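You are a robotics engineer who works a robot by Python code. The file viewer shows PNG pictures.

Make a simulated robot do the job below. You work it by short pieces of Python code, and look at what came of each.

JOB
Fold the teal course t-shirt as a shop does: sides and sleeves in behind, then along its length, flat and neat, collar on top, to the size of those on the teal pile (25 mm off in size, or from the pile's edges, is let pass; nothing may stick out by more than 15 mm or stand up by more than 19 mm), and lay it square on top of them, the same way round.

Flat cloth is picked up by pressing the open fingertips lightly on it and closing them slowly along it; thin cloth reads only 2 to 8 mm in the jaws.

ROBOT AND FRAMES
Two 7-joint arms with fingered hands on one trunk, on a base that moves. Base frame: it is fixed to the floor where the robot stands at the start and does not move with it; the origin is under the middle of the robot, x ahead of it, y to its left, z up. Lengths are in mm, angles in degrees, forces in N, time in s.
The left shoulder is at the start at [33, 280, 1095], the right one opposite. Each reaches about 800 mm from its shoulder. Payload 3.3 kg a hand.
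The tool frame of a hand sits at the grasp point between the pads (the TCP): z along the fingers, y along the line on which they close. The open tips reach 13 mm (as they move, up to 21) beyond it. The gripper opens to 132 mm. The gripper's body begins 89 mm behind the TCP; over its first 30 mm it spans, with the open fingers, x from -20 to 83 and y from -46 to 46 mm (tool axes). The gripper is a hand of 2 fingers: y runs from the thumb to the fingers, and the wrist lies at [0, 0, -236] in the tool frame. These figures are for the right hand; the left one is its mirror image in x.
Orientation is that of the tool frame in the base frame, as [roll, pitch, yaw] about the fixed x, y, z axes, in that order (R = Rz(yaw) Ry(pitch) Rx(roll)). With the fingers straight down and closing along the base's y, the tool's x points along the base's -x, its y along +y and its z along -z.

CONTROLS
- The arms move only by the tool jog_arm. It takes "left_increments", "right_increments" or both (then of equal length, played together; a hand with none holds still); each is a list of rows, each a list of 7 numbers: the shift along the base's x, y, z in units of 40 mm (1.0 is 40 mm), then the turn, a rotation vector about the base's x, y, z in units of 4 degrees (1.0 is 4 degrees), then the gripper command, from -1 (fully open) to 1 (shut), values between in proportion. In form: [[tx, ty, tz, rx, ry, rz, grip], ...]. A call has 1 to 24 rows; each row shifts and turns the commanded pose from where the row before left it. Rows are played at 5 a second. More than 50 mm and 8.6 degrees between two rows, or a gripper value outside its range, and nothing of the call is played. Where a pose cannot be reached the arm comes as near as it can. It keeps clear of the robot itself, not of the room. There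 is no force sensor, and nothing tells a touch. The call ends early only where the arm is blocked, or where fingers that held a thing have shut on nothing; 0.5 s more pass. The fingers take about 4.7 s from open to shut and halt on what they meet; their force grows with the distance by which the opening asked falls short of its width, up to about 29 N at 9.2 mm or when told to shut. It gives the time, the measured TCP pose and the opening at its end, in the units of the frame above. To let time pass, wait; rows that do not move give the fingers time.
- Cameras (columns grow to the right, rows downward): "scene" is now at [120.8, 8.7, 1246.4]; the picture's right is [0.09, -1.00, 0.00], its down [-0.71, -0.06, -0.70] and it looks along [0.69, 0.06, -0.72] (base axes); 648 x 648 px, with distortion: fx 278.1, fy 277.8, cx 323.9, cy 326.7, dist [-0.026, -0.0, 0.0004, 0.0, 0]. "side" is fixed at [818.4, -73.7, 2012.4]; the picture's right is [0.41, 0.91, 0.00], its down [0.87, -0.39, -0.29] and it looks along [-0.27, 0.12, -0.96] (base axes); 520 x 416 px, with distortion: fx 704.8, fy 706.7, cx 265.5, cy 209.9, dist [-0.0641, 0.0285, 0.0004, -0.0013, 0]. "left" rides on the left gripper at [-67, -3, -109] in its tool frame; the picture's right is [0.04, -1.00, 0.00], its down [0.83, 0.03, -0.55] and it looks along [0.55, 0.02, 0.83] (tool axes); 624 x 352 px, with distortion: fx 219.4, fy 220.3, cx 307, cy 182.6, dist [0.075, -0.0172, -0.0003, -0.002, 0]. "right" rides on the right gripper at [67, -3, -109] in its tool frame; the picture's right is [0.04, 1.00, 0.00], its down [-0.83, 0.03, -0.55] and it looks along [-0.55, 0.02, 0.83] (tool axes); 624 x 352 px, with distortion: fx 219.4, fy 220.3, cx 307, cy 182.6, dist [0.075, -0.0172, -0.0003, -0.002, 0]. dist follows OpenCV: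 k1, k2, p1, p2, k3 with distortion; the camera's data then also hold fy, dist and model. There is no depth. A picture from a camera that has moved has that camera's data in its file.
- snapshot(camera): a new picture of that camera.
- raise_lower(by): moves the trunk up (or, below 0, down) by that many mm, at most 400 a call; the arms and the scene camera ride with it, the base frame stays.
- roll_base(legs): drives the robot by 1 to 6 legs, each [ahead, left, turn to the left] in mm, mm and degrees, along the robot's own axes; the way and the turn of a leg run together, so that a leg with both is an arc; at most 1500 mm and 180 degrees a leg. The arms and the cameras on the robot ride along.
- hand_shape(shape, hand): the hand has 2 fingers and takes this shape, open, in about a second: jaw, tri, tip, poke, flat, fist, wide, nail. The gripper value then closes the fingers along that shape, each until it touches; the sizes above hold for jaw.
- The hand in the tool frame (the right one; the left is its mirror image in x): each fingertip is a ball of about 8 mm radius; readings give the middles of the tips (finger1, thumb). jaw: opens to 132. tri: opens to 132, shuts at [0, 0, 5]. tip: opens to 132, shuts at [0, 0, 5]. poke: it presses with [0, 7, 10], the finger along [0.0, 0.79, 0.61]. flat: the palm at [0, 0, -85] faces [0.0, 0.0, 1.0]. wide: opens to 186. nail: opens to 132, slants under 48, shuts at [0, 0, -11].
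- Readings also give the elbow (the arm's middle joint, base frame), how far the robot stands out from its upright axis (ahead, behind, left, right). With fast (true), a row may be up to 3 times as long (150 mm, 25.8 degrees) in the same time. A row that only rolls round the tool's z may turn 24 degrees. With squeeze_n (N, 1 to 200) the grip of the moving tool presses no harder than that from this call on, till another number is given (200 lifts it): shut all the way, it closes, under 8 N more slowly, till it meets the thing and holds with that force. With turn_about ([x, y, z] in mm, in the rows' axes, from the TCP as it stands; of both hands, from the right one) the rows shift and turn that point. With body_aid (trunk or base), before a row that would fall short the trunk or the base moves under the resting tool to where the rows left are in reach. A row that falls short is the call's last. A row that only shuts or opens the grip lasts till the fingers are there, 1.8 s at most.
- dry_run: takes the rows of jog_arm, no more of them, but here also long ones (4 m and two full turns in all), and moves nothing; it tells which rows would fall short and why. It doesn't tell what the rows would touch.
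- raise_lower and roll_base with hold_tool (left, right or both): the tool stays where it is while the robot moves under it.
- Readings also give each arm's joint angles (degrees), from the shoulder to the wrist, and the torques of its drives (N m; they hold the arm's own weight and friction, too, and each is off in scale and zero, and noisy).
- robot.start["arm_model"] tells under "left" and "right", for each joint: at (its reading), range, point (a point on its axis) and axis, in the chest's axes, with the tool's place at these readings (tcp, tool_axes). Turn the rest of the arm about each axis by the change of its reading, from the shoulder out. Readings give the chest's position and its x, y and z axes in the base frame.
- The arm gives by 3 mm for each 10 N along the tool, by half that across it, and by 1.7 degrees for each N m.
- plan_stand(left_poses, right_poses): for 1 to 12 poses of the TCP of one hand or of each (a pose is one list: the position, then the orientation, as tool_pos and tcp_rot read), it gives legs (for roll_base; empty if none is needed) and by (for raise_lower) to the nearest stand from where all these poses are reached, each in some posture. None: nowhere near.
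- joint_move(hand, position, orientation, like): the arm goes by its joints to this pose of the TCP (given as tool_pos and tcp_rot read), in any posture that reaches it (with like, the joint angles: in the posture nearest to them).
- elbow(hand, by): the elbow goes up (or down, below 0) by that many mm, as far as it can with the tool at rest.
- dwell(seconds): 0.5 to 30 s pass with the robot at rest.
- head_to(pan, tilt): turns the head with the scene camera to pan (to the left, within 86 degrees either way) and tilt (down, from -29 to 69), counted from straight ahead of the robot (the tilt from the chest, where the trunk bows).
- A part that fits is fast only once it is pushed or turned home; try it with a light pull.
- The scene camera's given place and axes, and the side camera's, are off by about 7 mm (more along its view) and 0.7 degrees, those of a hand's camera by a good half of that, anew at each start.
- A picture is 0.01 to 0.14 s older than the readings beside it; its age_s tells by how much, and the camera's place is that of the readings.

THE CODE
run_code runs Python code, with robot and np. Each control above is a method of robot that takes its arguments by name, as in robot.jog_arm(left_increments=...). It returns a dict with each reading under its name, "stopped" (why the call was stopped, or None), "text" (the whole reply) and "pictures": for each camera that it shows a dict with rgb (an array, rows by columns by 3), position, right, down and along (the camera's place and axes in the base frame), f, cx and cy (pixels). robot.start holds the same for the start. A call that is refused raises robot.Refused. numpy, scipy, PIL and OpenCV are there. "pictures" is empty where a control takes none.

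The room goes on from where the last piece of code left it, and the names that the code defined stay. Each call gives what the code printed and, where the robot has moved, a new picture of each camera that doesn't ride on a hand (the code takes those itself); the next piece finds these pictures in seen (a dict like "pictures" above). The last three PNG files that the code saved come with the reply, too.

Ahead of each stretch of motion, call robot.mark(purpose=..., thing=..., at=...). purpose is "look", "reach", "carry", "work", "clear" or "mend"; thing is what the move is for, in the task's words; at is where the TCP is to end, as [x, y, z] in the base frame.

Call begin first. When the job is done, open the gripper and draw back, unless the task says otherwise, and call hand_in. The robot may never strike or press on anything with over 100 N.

Request:
begin()

```text
The code runs in /workdir/runs/start0.
clock: 0.0
left_tool_pos: [428.8, 311.5, 1046.9]
left_tcp_rot: [-180.0, -0.1, 180.0]
left_finger_gap: 131.9
left_shape: jaw
left_fingertips: [[-0.9, 72.6, 5.1], [-0.3, -75.1, 5.0]]
left_joint angles: [148.9, 18.3, -139.3, 75.6, -83.8, 55.1, -143.4]
left_joint torques: [7.64, -2.78, 4.05, -2.56, 0.01, 0.07, -0.04]
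left_elbow: [211.0, 354.0, 1315.0]
right_tool_pos: [392.1, -116.5, 1034.8]
right_tcp_rot: [-179.9, 0.0, -179.8]
right_finger_gap: 131.9
right_shape: jaw
right_fingertips: [[0.0, 74.2, 4.8], [-0.4, -74.3, 4.5]]
right_joint angles: [148.4, 1.8, -121.8, 83.5, -69.7, 57.2, 76.0]
right_joint torques: [11.3, 3.57, 2.18, -4.16, 0.0, 0.0, -0.04]
right_elbow: [214.0, -266.0, 1325.0]
trunk travel left (down, up): [-377.0, 384.0]
robot x, y, heading: [-0.7, -0.0, 0.1]
stands out: [520.0, 280.0, 430.0, 340.0]
chest position: [17.4, 0.9, 1095.2]
chest axes: [[0.9978, -0.0001, -0.0664], [0.0, 1.0, -0.0008], [0.0664, 0.0008, 0.9978]]
head pan, tilt: [5.1, 45.5]
at 0 s; pictures: scene, side
```

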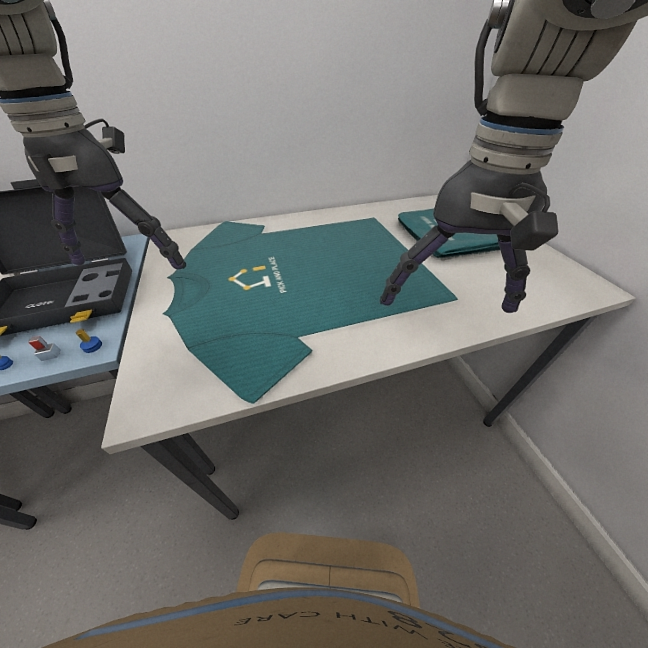

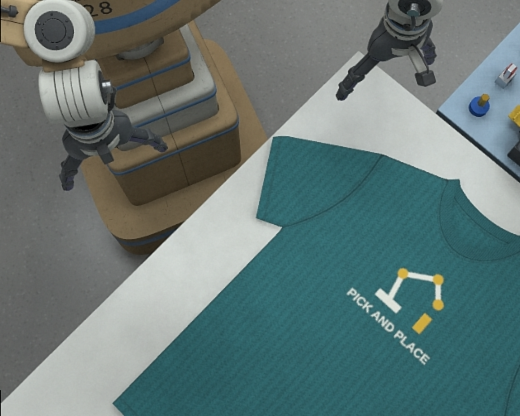

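```python
import cv2, json
from PIL import Image
print(robot.start.keys())
for k,v in robot.start['pictures'].items():
    print(k,{a:b for a,b in v.items() if a!='rgb'})
print(robot.start['arm_model'])
print(robot.start['text'])
def save(rgb,name,scale=1,crop=None):
    im=Image.fromarray(np.asarray(rgb).astype(np.uint8))
    if crop: im=im.crop(crop)
    if scale!=1: im=im.resize((int(im.width*scale),int(im.height*scale)),Image.LANCZOS)
    im.save(name)
P0=robot.start['pictures']
save(P0['scene']['rgb'],'a.png',3,(90,170,648,470))
r=robot.snapshot(camera='left'); print(r.keys()); L0=r['pictures']['left']
r=robot.snapshot(camera='right'); R0=r['pictures']['right']
save(L0['rgb'],'b.png',2);save(R0['rgb'],'c.png',2)
print({a:b for a,b in L0.items() if a!='rgb'})
print([m for m in dir(robot) if not m.startswith('_')])
```

```text
dict_keys(['stopped', 'text', 'clock', 'left_tool_pos', 'left_tcp_rot', 'left_finger_gap', 'left_shape', 'left_fingertips', 'left_joint angles', 'left_joint torques', 'left_elbow', 'right_tool_pos', 'right_tcp_rot', 'right_finger_gap', 'right_shape', 'right_fingertips', 'right_joint angles', 'right_joint torques', 'right_elbow', 'trunk travel left (down, up)', 'robot x, y, heading', 'stands out', 'chest position', 'chest axes', 'head pan, tilt', 'pictures', 'arm_model'])
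scene {'position': array([ 120.8,    8.7, 1246.4]), 'right': array([ 8.870e-02, -9.961e-01,  4.000e-04]), 'down': array([-0.7137, -0.0639, -0.6975]), 'along': array([ 0.6948,  0.0616, -0.7166]), 'f': 278.1, 'cx': 323.9, 'cy': 326.7, 'fy': 277.8, 'dist': array([-0.026 , -0.    ,  0.0004,  0.    ,  0.    ]), 'model': 'radial', 'age_s': 0.045}
right {'position': array([ 325. , -119. , 1143.4]), 'right': array([-0.0447,  0.999 , -0.0022]), 'down': array([0.8314, 0.0384, 0.5542]), 'along': array([ 0.5537,  0.0229, -0.8324]), 'f': 219.4, 'cx': 307.0, 'cy': 182.6, 'fy': 220.3, 'dist': array([ 0.075 , -0.0172, -0.0003, -0.002 ,  0.    ]), 'model': 'radial', 'age_s': 0.024}
left {'position': array([ 494.9,  309.9, 1155.5]), 'right': array([-4.090e-02, -9.992e-01,  5.000e-04]), 'down': array([-0.8327,  0.0343,  0.5526]), 'along': array([-0.5522,  0.0222, -0.8334]), 'f': 219.4, 'cx': 307.0, 'cy': 182.6, 'fy': 220.3, 'dist': array([ 0.075 , -0.0172, -0.0003, -0.002 ,  0.    ]), 'model': 'radial', 'age_s': 0.03}
side {'position': array([ 818.4,  -73.7, 2012.4]), 'right': array([0.4075, 0.9132, 0.    ]), 'down': array([ 0.873 , -0.3895, -0.2936]), 'along': array([-0.2681,  0.1196, -0.9559]), 'f': 704.8, 'cx': 265.5, 'cy': 209.9, 'fy': 706.7, 'dist': array([-0.0641,  0.0285,  0.0004, -0.0013,  0.    ]), 'model': 'radial', 'age_s': 0.095}
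{'left': {'at': [148.94, 18.32, -139.29, 75.59, -83.79, 55.14, -143.41], 'range': [[-66.0, 170.0], [-23.0, 147.0], [-147.0, 147.0], [2.0, 144.0], [-84.0, 84.0], [-115.0, 115.0], [-172.0, 172.0]], 'point': [[15.7, 213.3, 0.9], [15.7, 279.4, 1.0], [58.2, 306.8, 72.2], [178.7, 353.2, 232.4], [355.7, 262.9, 255.6], [393.1, 309.6, 217.7], [396.9, 309.6, 162.8]], 'axis': [[0.0001, -1.0, -0.0008], [-0.8586, -0.0004, 0.5126], [-0.4866, -0.3137, -0.8154], [0.4378, 0.7201, -0.5383], [-0.2831, -0.4578, -0.8428], [-0.8009, 0.5962, -0.0548], [-0.0692, -0.0012, 0.9976]], 'slides': [False, False, False, False, False, False, False], 'tcp': [409.4, 309.9, -18.1], 'tool_axes': [[-0.9976, 0.0002, -0.0692], [0.0001, 1.0, 0.0012], [0.0692, 0.0012, -0.9976]]}, 'right': {'at': [148.36, 1.84, -121.78, 83.47, -69.69, 57.23, 75.96], 'range': [[-66.0, 170.0], [-23.0, 147.0], [-147.0, 147.0], [2.0, 144.0], [-84.0, 84.0], [-115.0, 115.0], [-172.0, 172.0]], 'point': [[15.7, -215.0, 0.6], [15.7, -281.1, 0.5], [61.2, -283.9, 75.0], [180.5, -266.6, 241.8], [296.6, -103.8, 236.5], [357.0, -118.0, 202.4], [360.8, -118.0, 147.5]], 'axis': [[0.0001, -1.0, -0.0008], [0.8534, 0.0005, -0.5212], [0.521, -0.0328, 0.853], [-0.7167, 0.526, 0.4579], [0.4649, -0.1292, 0.8759], [0.2388, 0.9709, 0.0165], [0.0706, -0.0005, -0.9975]], 'slides': [False, False, False, False, False, False, False], 'tcp': [373.6, -118.1, -33.4], 'tool_axes': [[-0.9975, -0.0034, -0.0706], [-0.0034, 1.0, -0.0007], [0.0706, -0.0005, -0.9975]]}}
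clock: 0.0
left_tool_pos: [428.8, 311.5, 1046.9]
left_tcp_rot: [-180.0, -0.1, 180.0]
left_finger_gap: 131.9
left_shape: jaw
left_fingertips: [[-0.9, 72.6, 5.1], [-0.3, -75.1, 5.0]]
left_joint angles: [148.9, 18.3, -139.3, 75.6, -83.8, 55.1, -143.4]
left_joint torques: [7.64, -2.78, 4.05, -2.56, 0.01, 0.07, -0.04]
left_elbow: [211.0, 354.0, 1315.0]
right_tool_pos: [392.1, -116.5, 1034.8]
right_tcp_rot: [-179.9, 0.0, -179.8]
right_finger_gap: 131.9
right_shape: jaw
right_fingertips: [[0.0, 74.2, 4.8], [-0.4, -74.3, 4.5]]
right_joint angles: [148.4, 1.8, -121.8, 83.5, -69.7, 57.2, 76.0]
right_joint torques: [11.3, 3.57, 2.18, -4.16, 0.0, 0.0, -0.04]
right_elbow: [214.0, -266.0, 1325.0]
trunk travel left (down, up): [-377.0, 384.0]
robot x, y, heading: [-0.7, -0.0, 0.1]
stands out: [520.0, 280.0, 430.0, 340.0]
chest position: [17.4, 0.9, 1095.2]
chest axes: [[0.9978, -0.0001, -0.0664], [0.0, 1.0, -0.0008], [0.0664, 0.0008, 0.9978]]
head pan, tilt: [5.1, 45.5]
dict_keys(['stopped', 'text', 'taken', 'pictures'])
{'position': array([ 494.9,  309.9, 1155.5]), 'right': array([-4.090e-02, -9.992e-01,  5.000e-04]), 'down': array([-0.8327,  0.0343,  0.5526]), 'along': array([-0.5522,  0.0222, -0.8334]), 'f': 219.4, 'cx': 307.0, 'cy': 182.6, 'fy': 220.3, 'dist': array([ 0.075 , -0.0172, -0.0003, -0.002 ,  0.    ]), 'model': 'radial', 'age_s': 0.03}
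['Refused', 'start']
at 0 s; pictures: a.png, b.png, c.png
```

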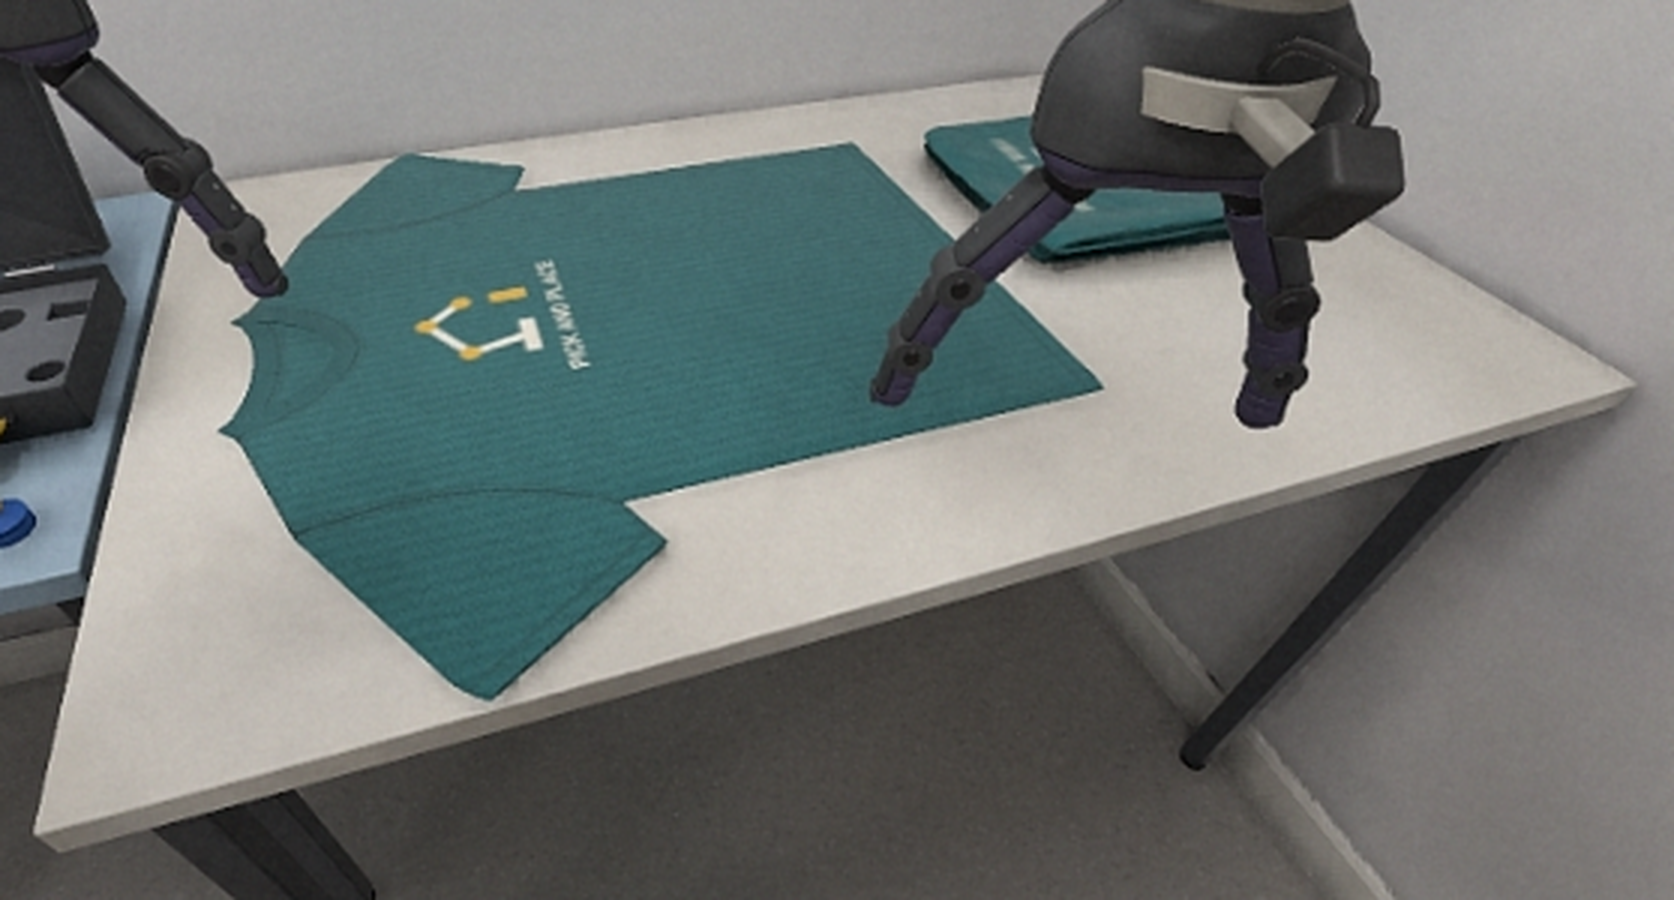

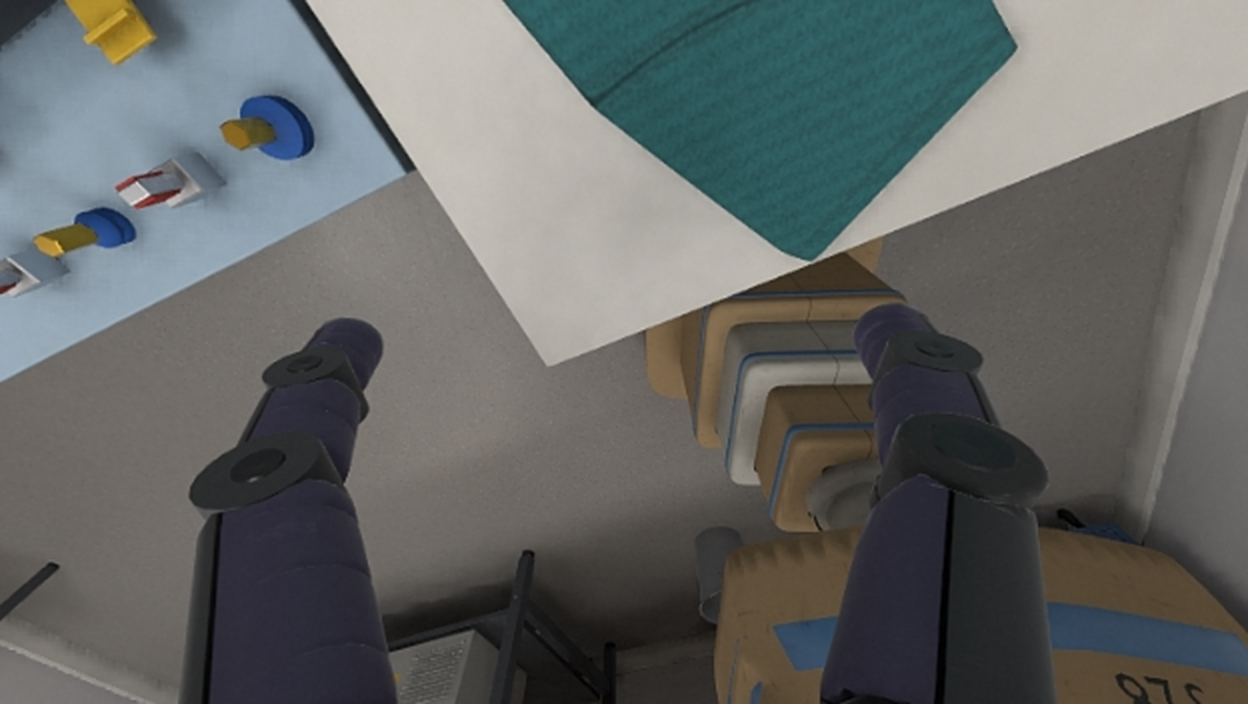

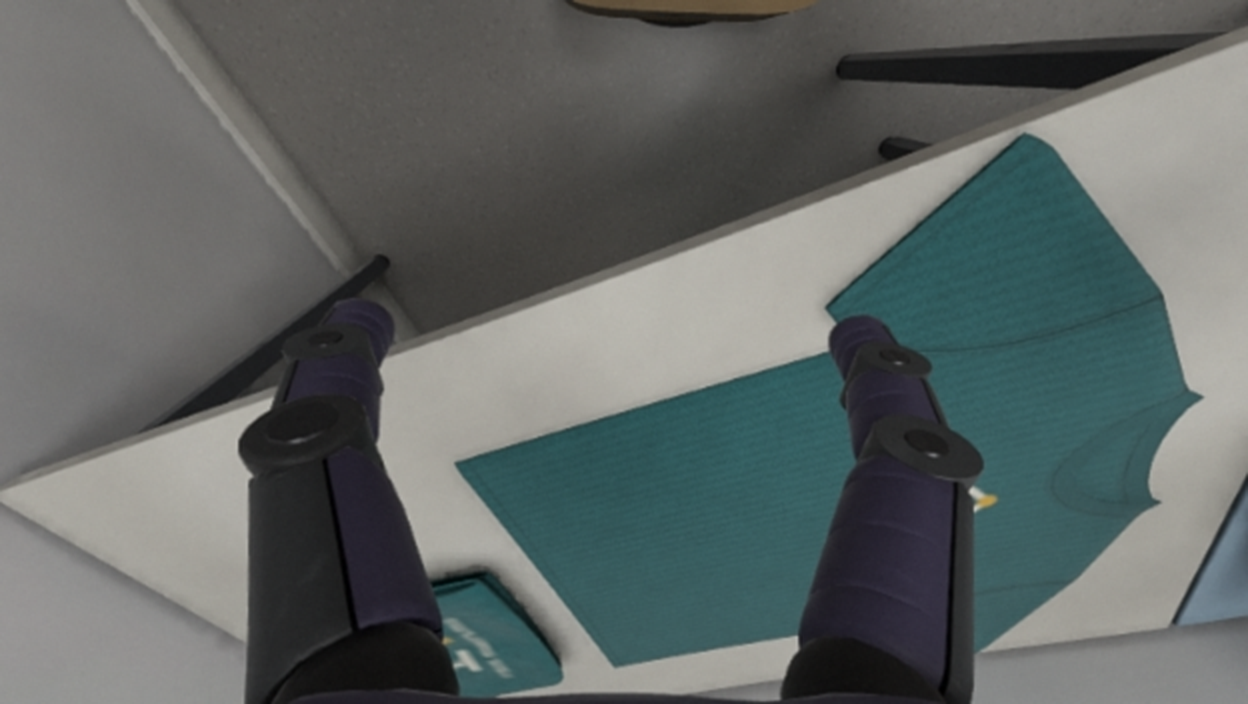

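```python
def Kof(c): return np.array([[c['f'],0,c['cx']],[0,c.get('fy',c['f']),c['cy']],[0,0,1.]])
def Rof(c):
    R=np.array([c['right'],c['down'],c['along']],float)
    U,S,Vt=np.linalg.svd(R); return U@Vt
def ray(c,u,v):
    p=cv2.undistortPointsIter(np.array([[[u,v]]],float),Kof(c),np.array(c['dist'],float),None,None,(cv2.TERM_CRITERIA_COUNT|cv2.TERM_CRITERIA_EPS,50,1e-9))[0,0]
    d=Rof(c).T@np.array([p[0],p[1],1]); return np.array(c['position'],float),d/np.linalg.norm(d)
def onz(c,u,v,z):
    o,d=ray(c,u,v); return o+d*(z-o[2])/d[2]
def proj(c,X):
    X=np.atleast_2d(np.array(X,float)); Y=(X-np.array(c['position']))@Rof(c).T
    x=Y[:,0]/Y[:,2]; y=Y[:,1]/Y[:,2]; k1,k2,p1,p2,k3=c['dist']; r2=x*x+y*y
    g=1+k1*r2+k2*r2*r2+k3*r2**3
    xd=x*g+2*p1*x*y+p2*(r2+2*x*x); yd=y*g+p1*(r2+2*y*y)+2*p2*x*y
    uv=np.stack([xd*c['f']+c['cx'],yd*c.get('fy',c['f'])+c['cy']],1)
    uv[(Y[:,2]<=1)|(r2>4.5)]=-1e4
    return uv
def tri(obs):
    A=np.zeros((3,3));b=np.zeros(3);rs=[]
    for c,u,v in obs:
        o,d=ray(c,u,v);M=np.eye(3)-np.outer(d,d);A+=M;b+=M@o;rs.append((o,M))
    X=np.linalg.solve(A,b); return X,[round(float(np.linalg.norm(M@(X-o))),1) for o,M in rs]
np.set_printoptions(precision=1,suppress=True,linewidth=160)
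S=P0['scene'];D=P0['side']
sc=lambda x,y:(S,90+(x+.5)/3-.5,170+(y+.5)/3-.5)
hl=lambda x,y:(L0,(x+.5)/2-.5,(y+.5)/2-.5)
hr=lambda x,y:(R0,(x+.5)/2-.5,(y+.5)/2-.5)
pts={'tablecorner':[sc(35,832),hl(549,366),(D,358,52)],
'sleeve_low':[sc(667,542),hl(1017,46),hr(826,308),(D,256.5,217)],
'shoulder':[sc(296,538),hl(594,105),hr(1163,294),(D,383,154.5)],
'hemnear':[sc(1103,387),hr(456,463),(D,113,403)],
'collar_near':[sc(219,431),hr(1203,397),(D,458.5,179.5)],
'hemfar':[sc(852,143),hr(614,667)],
'armpit':[sc(624,501),(D,282.5,226.5)],
'tableR':[sc(1634,383),hr(0,491)]}
for k,o in pts.items(): print(k,*tri(o))
def ortho(c,z,x0,x1,y0,y1,s=1.0):
    # picture: up = +x, left = +y
    xs=np.arange(x1,x0,-1/s);ys=np.arange(y1,y0,-1/s)
    X,Y=np.meshgrid(xs,ys,indexing='ij')
    uv=proj(c,np.stack([X.ravel(),Y.ravel(),np.full(X.size,z)],1)).astype(np.float32)
    return cv2.remap(np.asarray(c['rgb']).astype(np.uint8),uv[:,0].reshape(X.shape),uv[:,1].reshape(X.shape),cv2.INTER_CUBIC)
save(D['rgb'],'a.png',2.5)
```

```text
tablecorner [256.  381.  792.7] [2.4, 3.5, 5.5]
sleeve_low [485.   61.8 804.3] [5.2, 5.1, 3.6, 4.4]
shoulder [468.3 324.8 796.9] [2.3, 5.0, 4.2, 3.6]
hemnear [ 684.8 -281.9  799.5] [4.0, 6.9, 10.0]
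collar_near [565.5 430.5 798.4] [2.5, 3.1, 5.5]
hemfar [1115.   -84.1  808.8] [3.0, 3.0]
armpit [518.5  97.1 799.7] [3.9, 3.9]
tableR [ 778.4 -804.8  768.2] [1.5, 1.5]
at 0 s; pictures: a.png
```

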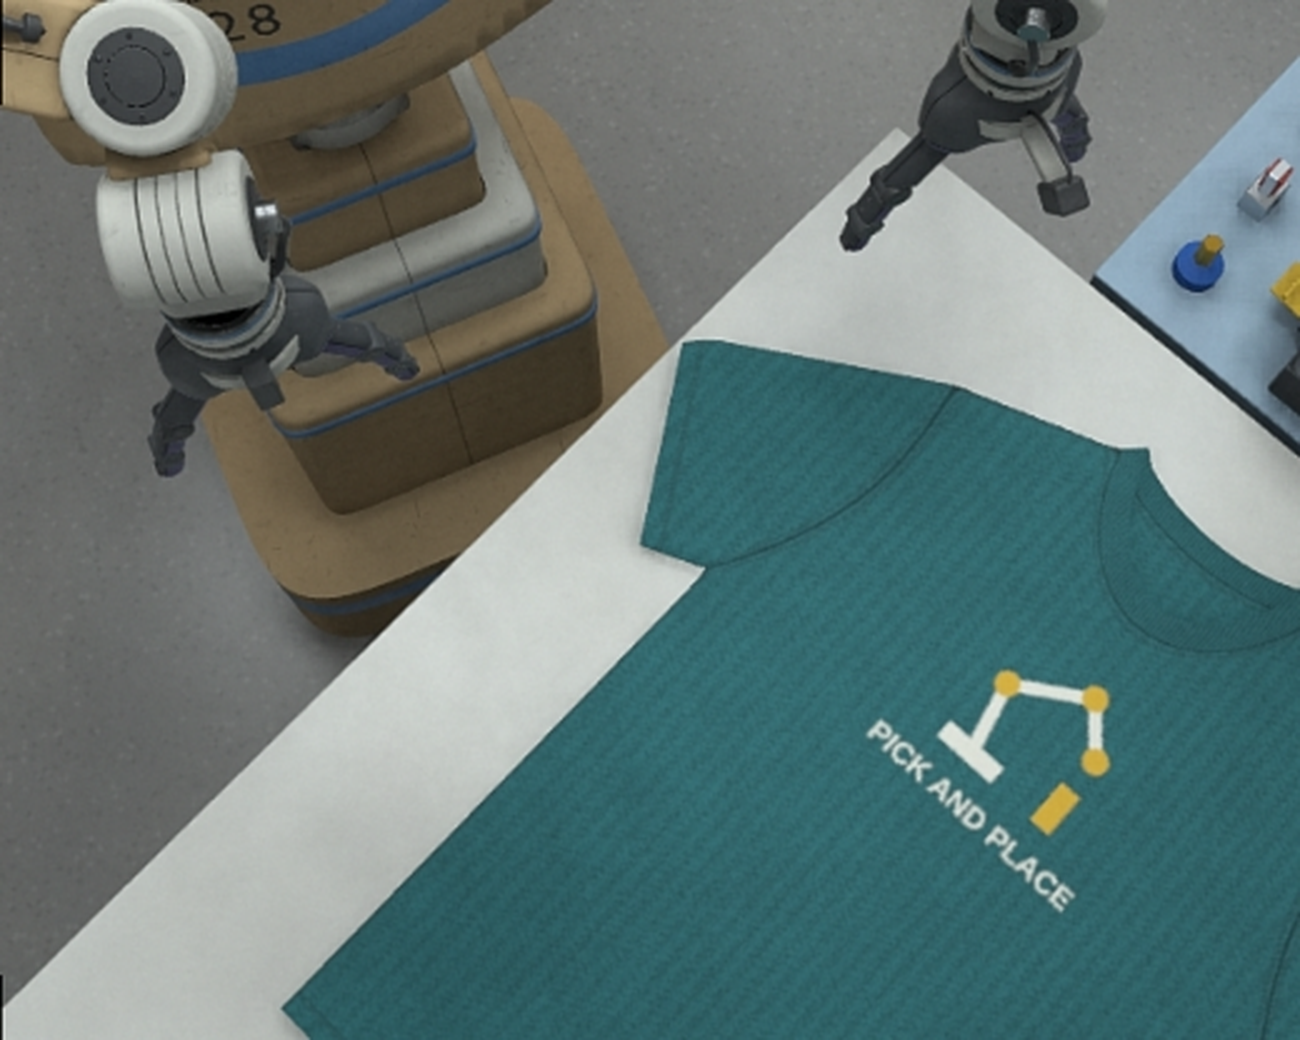

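```python
def grid(im,x0,x1,y0,y1,s,step=100):
    im=im.copy()
    for x in range(int(np.ceil(x0/step))*step,int(x1),step):
        r=int((x1-x)*s); 
        ov=im.copy();cv2.line(ov,(0,r),(im.shape[1],r),(255,255,0),1); im=cv2.addWeighted(ov,.3,im,.7,0);cv2.putText(im,str(x),(2,r-2),0,.45,(255,0,0),1)
    for y in range(int(np.ceil(y0/step))*step,int(y1),step):
        c=int((y1-y)*s); ov=im.copy();cv2.line(ov,(c,0),(c,im.shape[0]),(255,255,0),1); im=cv2.addWeighted(ov,.3,im,.7,0);cv2.putText(im,str(y),(c+2,12),0,.45,(255,0,0),1)
    return im
B=(150,1500,-900,700)
for n,c in (('a',S),('b',R0),('c',D)):
    save(grid(ortho(c,798,*B,s=0.9),*B,0.9),n+'.png')
```

```text
at 0 s; pictures: a.png, b.png, c.png
```

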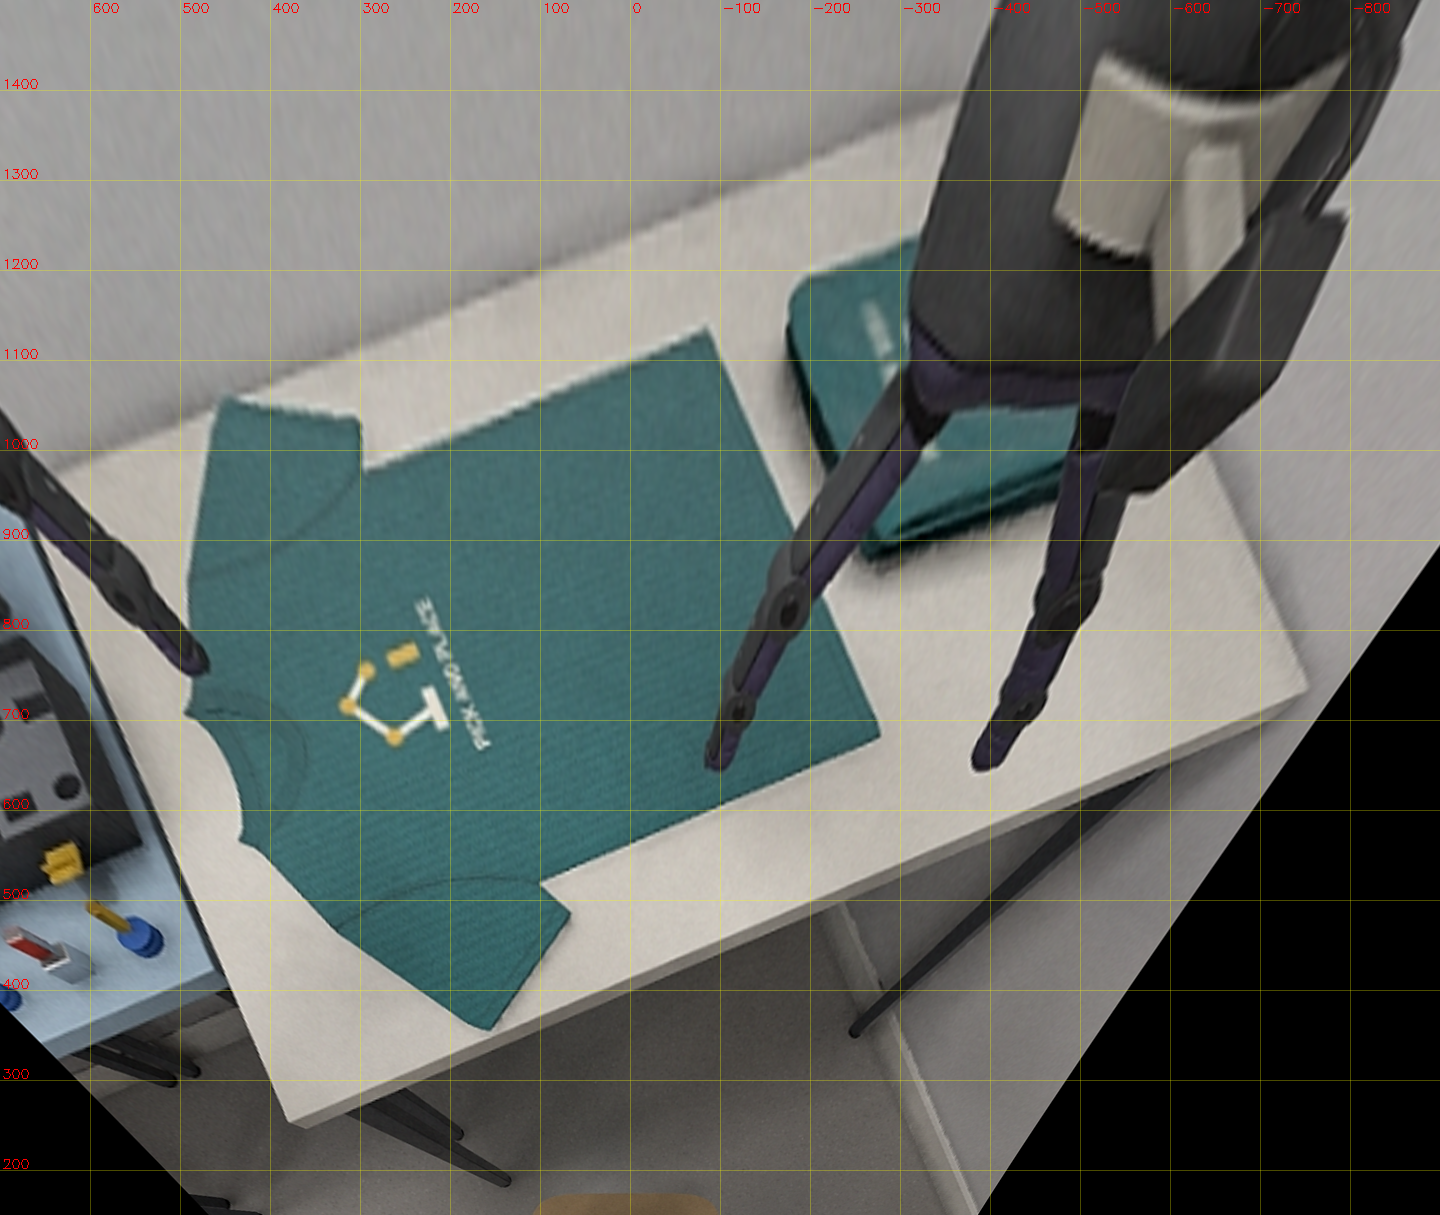

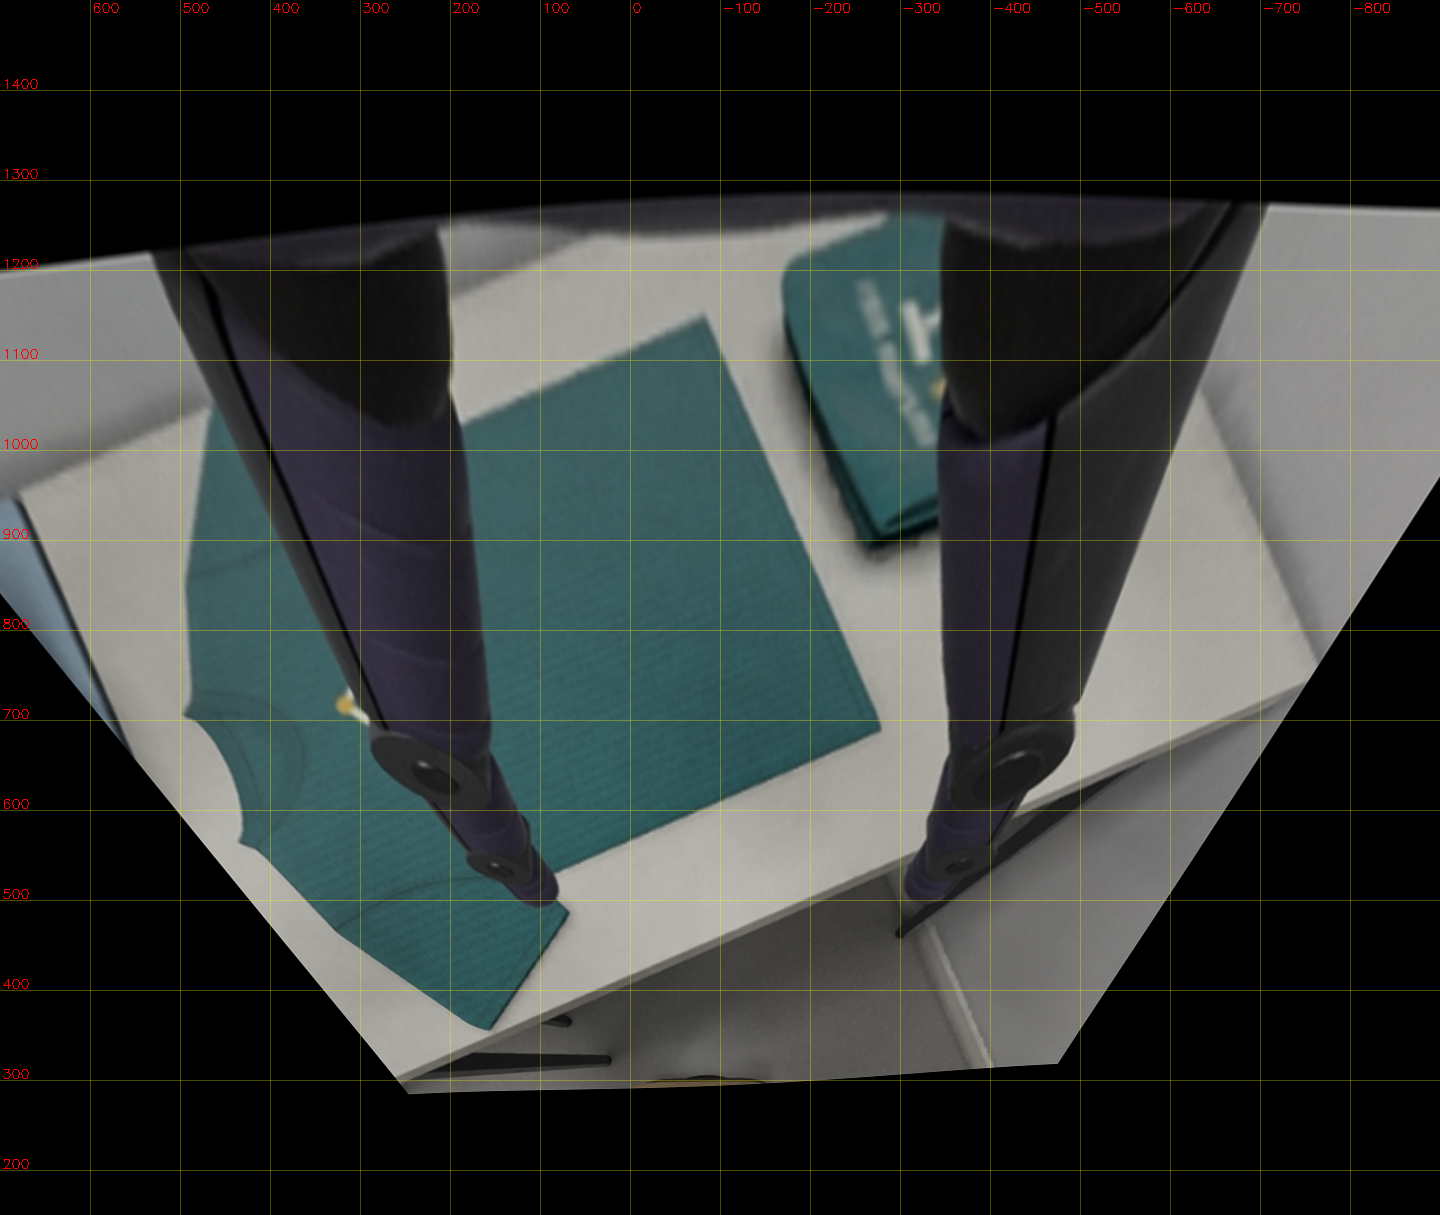

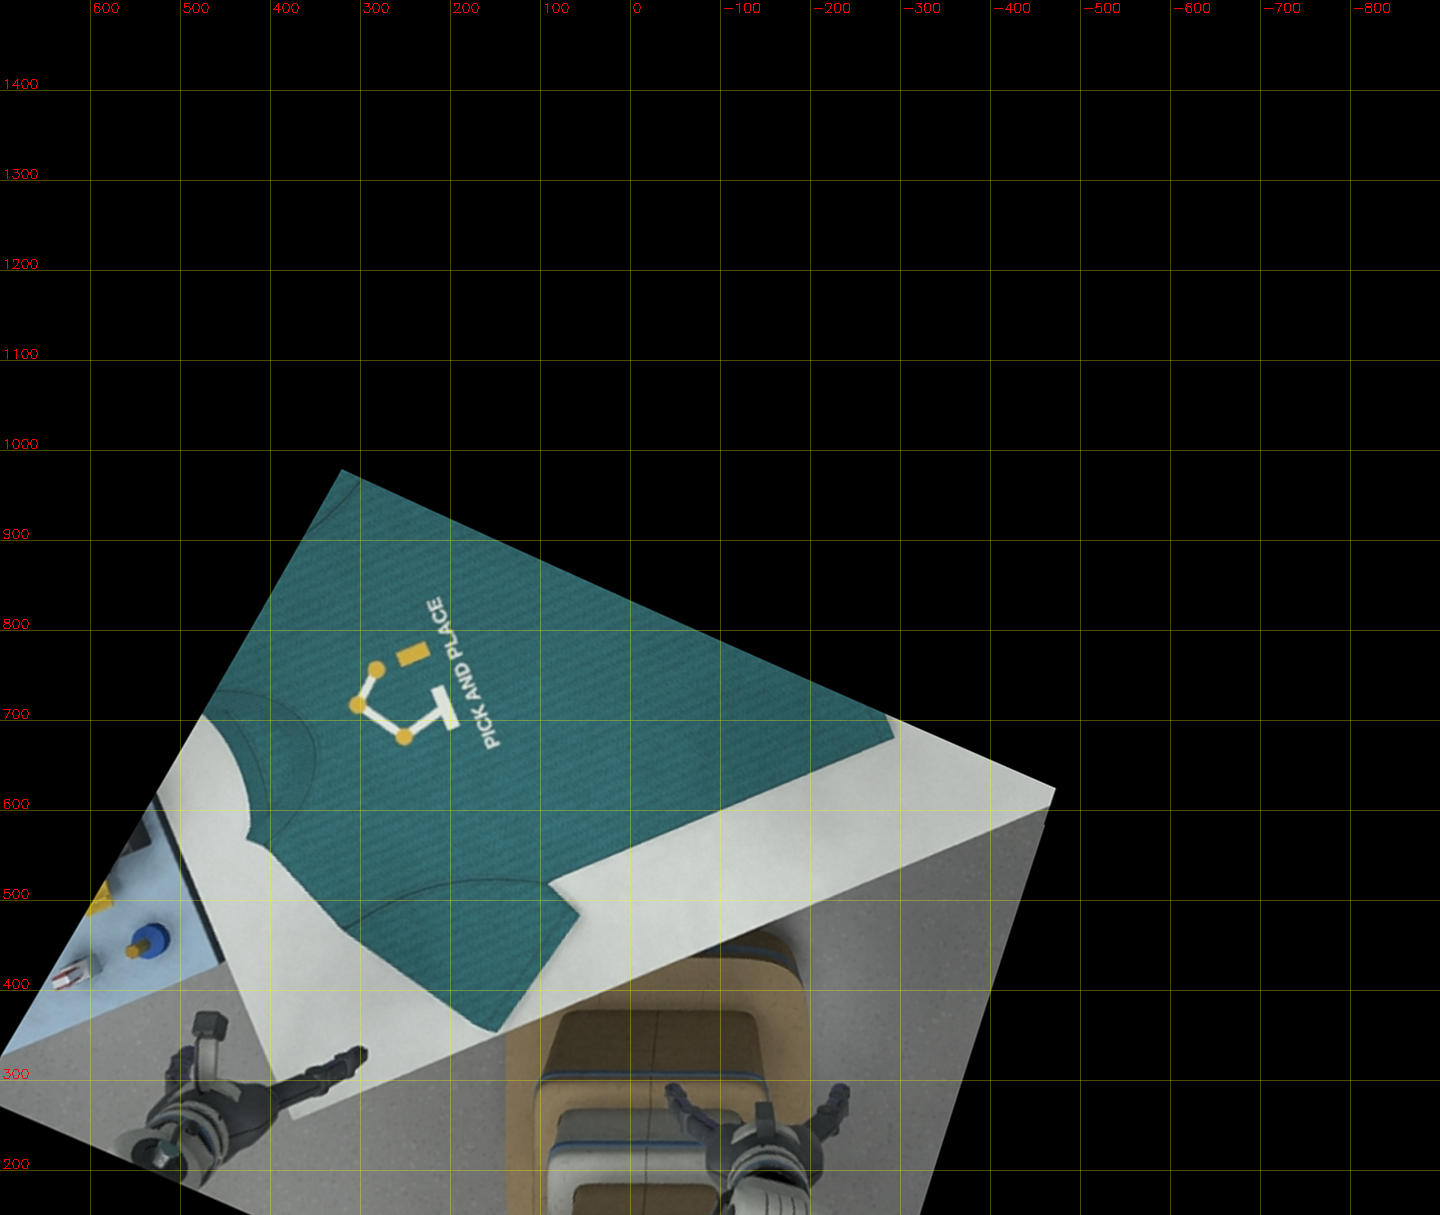

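```python
from scipy.spatial.transform import Rotation as Rot
TH=np.radians(23.0)
RT=Rot.from_euler('z',TH).as_matrix()
def T2B(p): return RT@np.array(p,float)
def B2T(p): return RT.T@np.array(p,float)
AM=robot.start['arm_model']
def fk(hand,q):
    m=AM[hand]; R=np.eye(3); t=np.zeros(3); pts=[]
    for i in range(7):
        ax=np.array(m['axis'][i]);ax=ax/np.linalg.norm(ax);p=np.array(m['point'][i])
        pts.append(R@p+t)
        Ri=Rot.from_rotvec(ax*np.radians(q[i]-m['at'][i])).as_matrix()
        t=R@(p-Ri@p)+t; R=R@Ri
    return R@np.array(m['tcp'])+t, R@np.array(m['tool_axes']).T, pts
for e in (2,10,20,30,45,75,110,144):
    q=list(AM['left']['at']);q[3]=e
    p,R,pts=fk('left',q); print(e,np.linalg.norm(pts[5]-pts[1]).round(1), np.linalg.norm(p-236*R[:,2]-pts[1]).round(1))
save(L0['rgb'],'a.png',6,(300,110,480,290))
save(D['rgb'],'b.png',5,(70,10,290,270))
# reach questions
def pose(a,b,z,R):
    return list(T2B([a,b,z]))+list(Rot.from_matrix(RT@R).as_euler('xyz',degrees=True))
DOWN=np.diag([-1.,1,-1])
def ori(yaw,tilt=0,tdir=0):
    # yaw about vertical; tilt: fingers lean toward the direction tdir (deg, table frame)
    ax=np.array([np.sin(np.radians(tdir)),-np.cos(np.radians(tdir)),0])
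    return Rot.from_rotvec(ax*np.radians(tilt)).as_matrix()@Rot.from_euler('z',yaw,degrees=True).as_matrix()@DOWN
print(ori(0,30,0)[:,2])
for a in (626,800,900,1000):
    r=robot.plan_stand(left_poses=[pose(a,135,805,ori(90))],right_poses=[pose(a,-510,805,ori(90))]); print(a,r['text'])
```

```text
2 502.7 502.7
10 504.9 504.9
20 504.3 504.2
30 500.1 500.0
45 486.9 486.8
75 437.5 437.3
110 345.9 345.7
144 233.6 233.3
[ 0.5  0.  -0.9]
626 legs: [[225.0, 0.0, 0.0], [0.0, 0.0, 15.0]]
by: 0.0
800 legs: [[375.0, -150.0, 0.0], [0.0, 0.0, 15.0]]
by: 0.0
900 legs: None
by: None
1000 legs: None
by: None
at 0 s; pictures: scene, side, a.png, b.png
```

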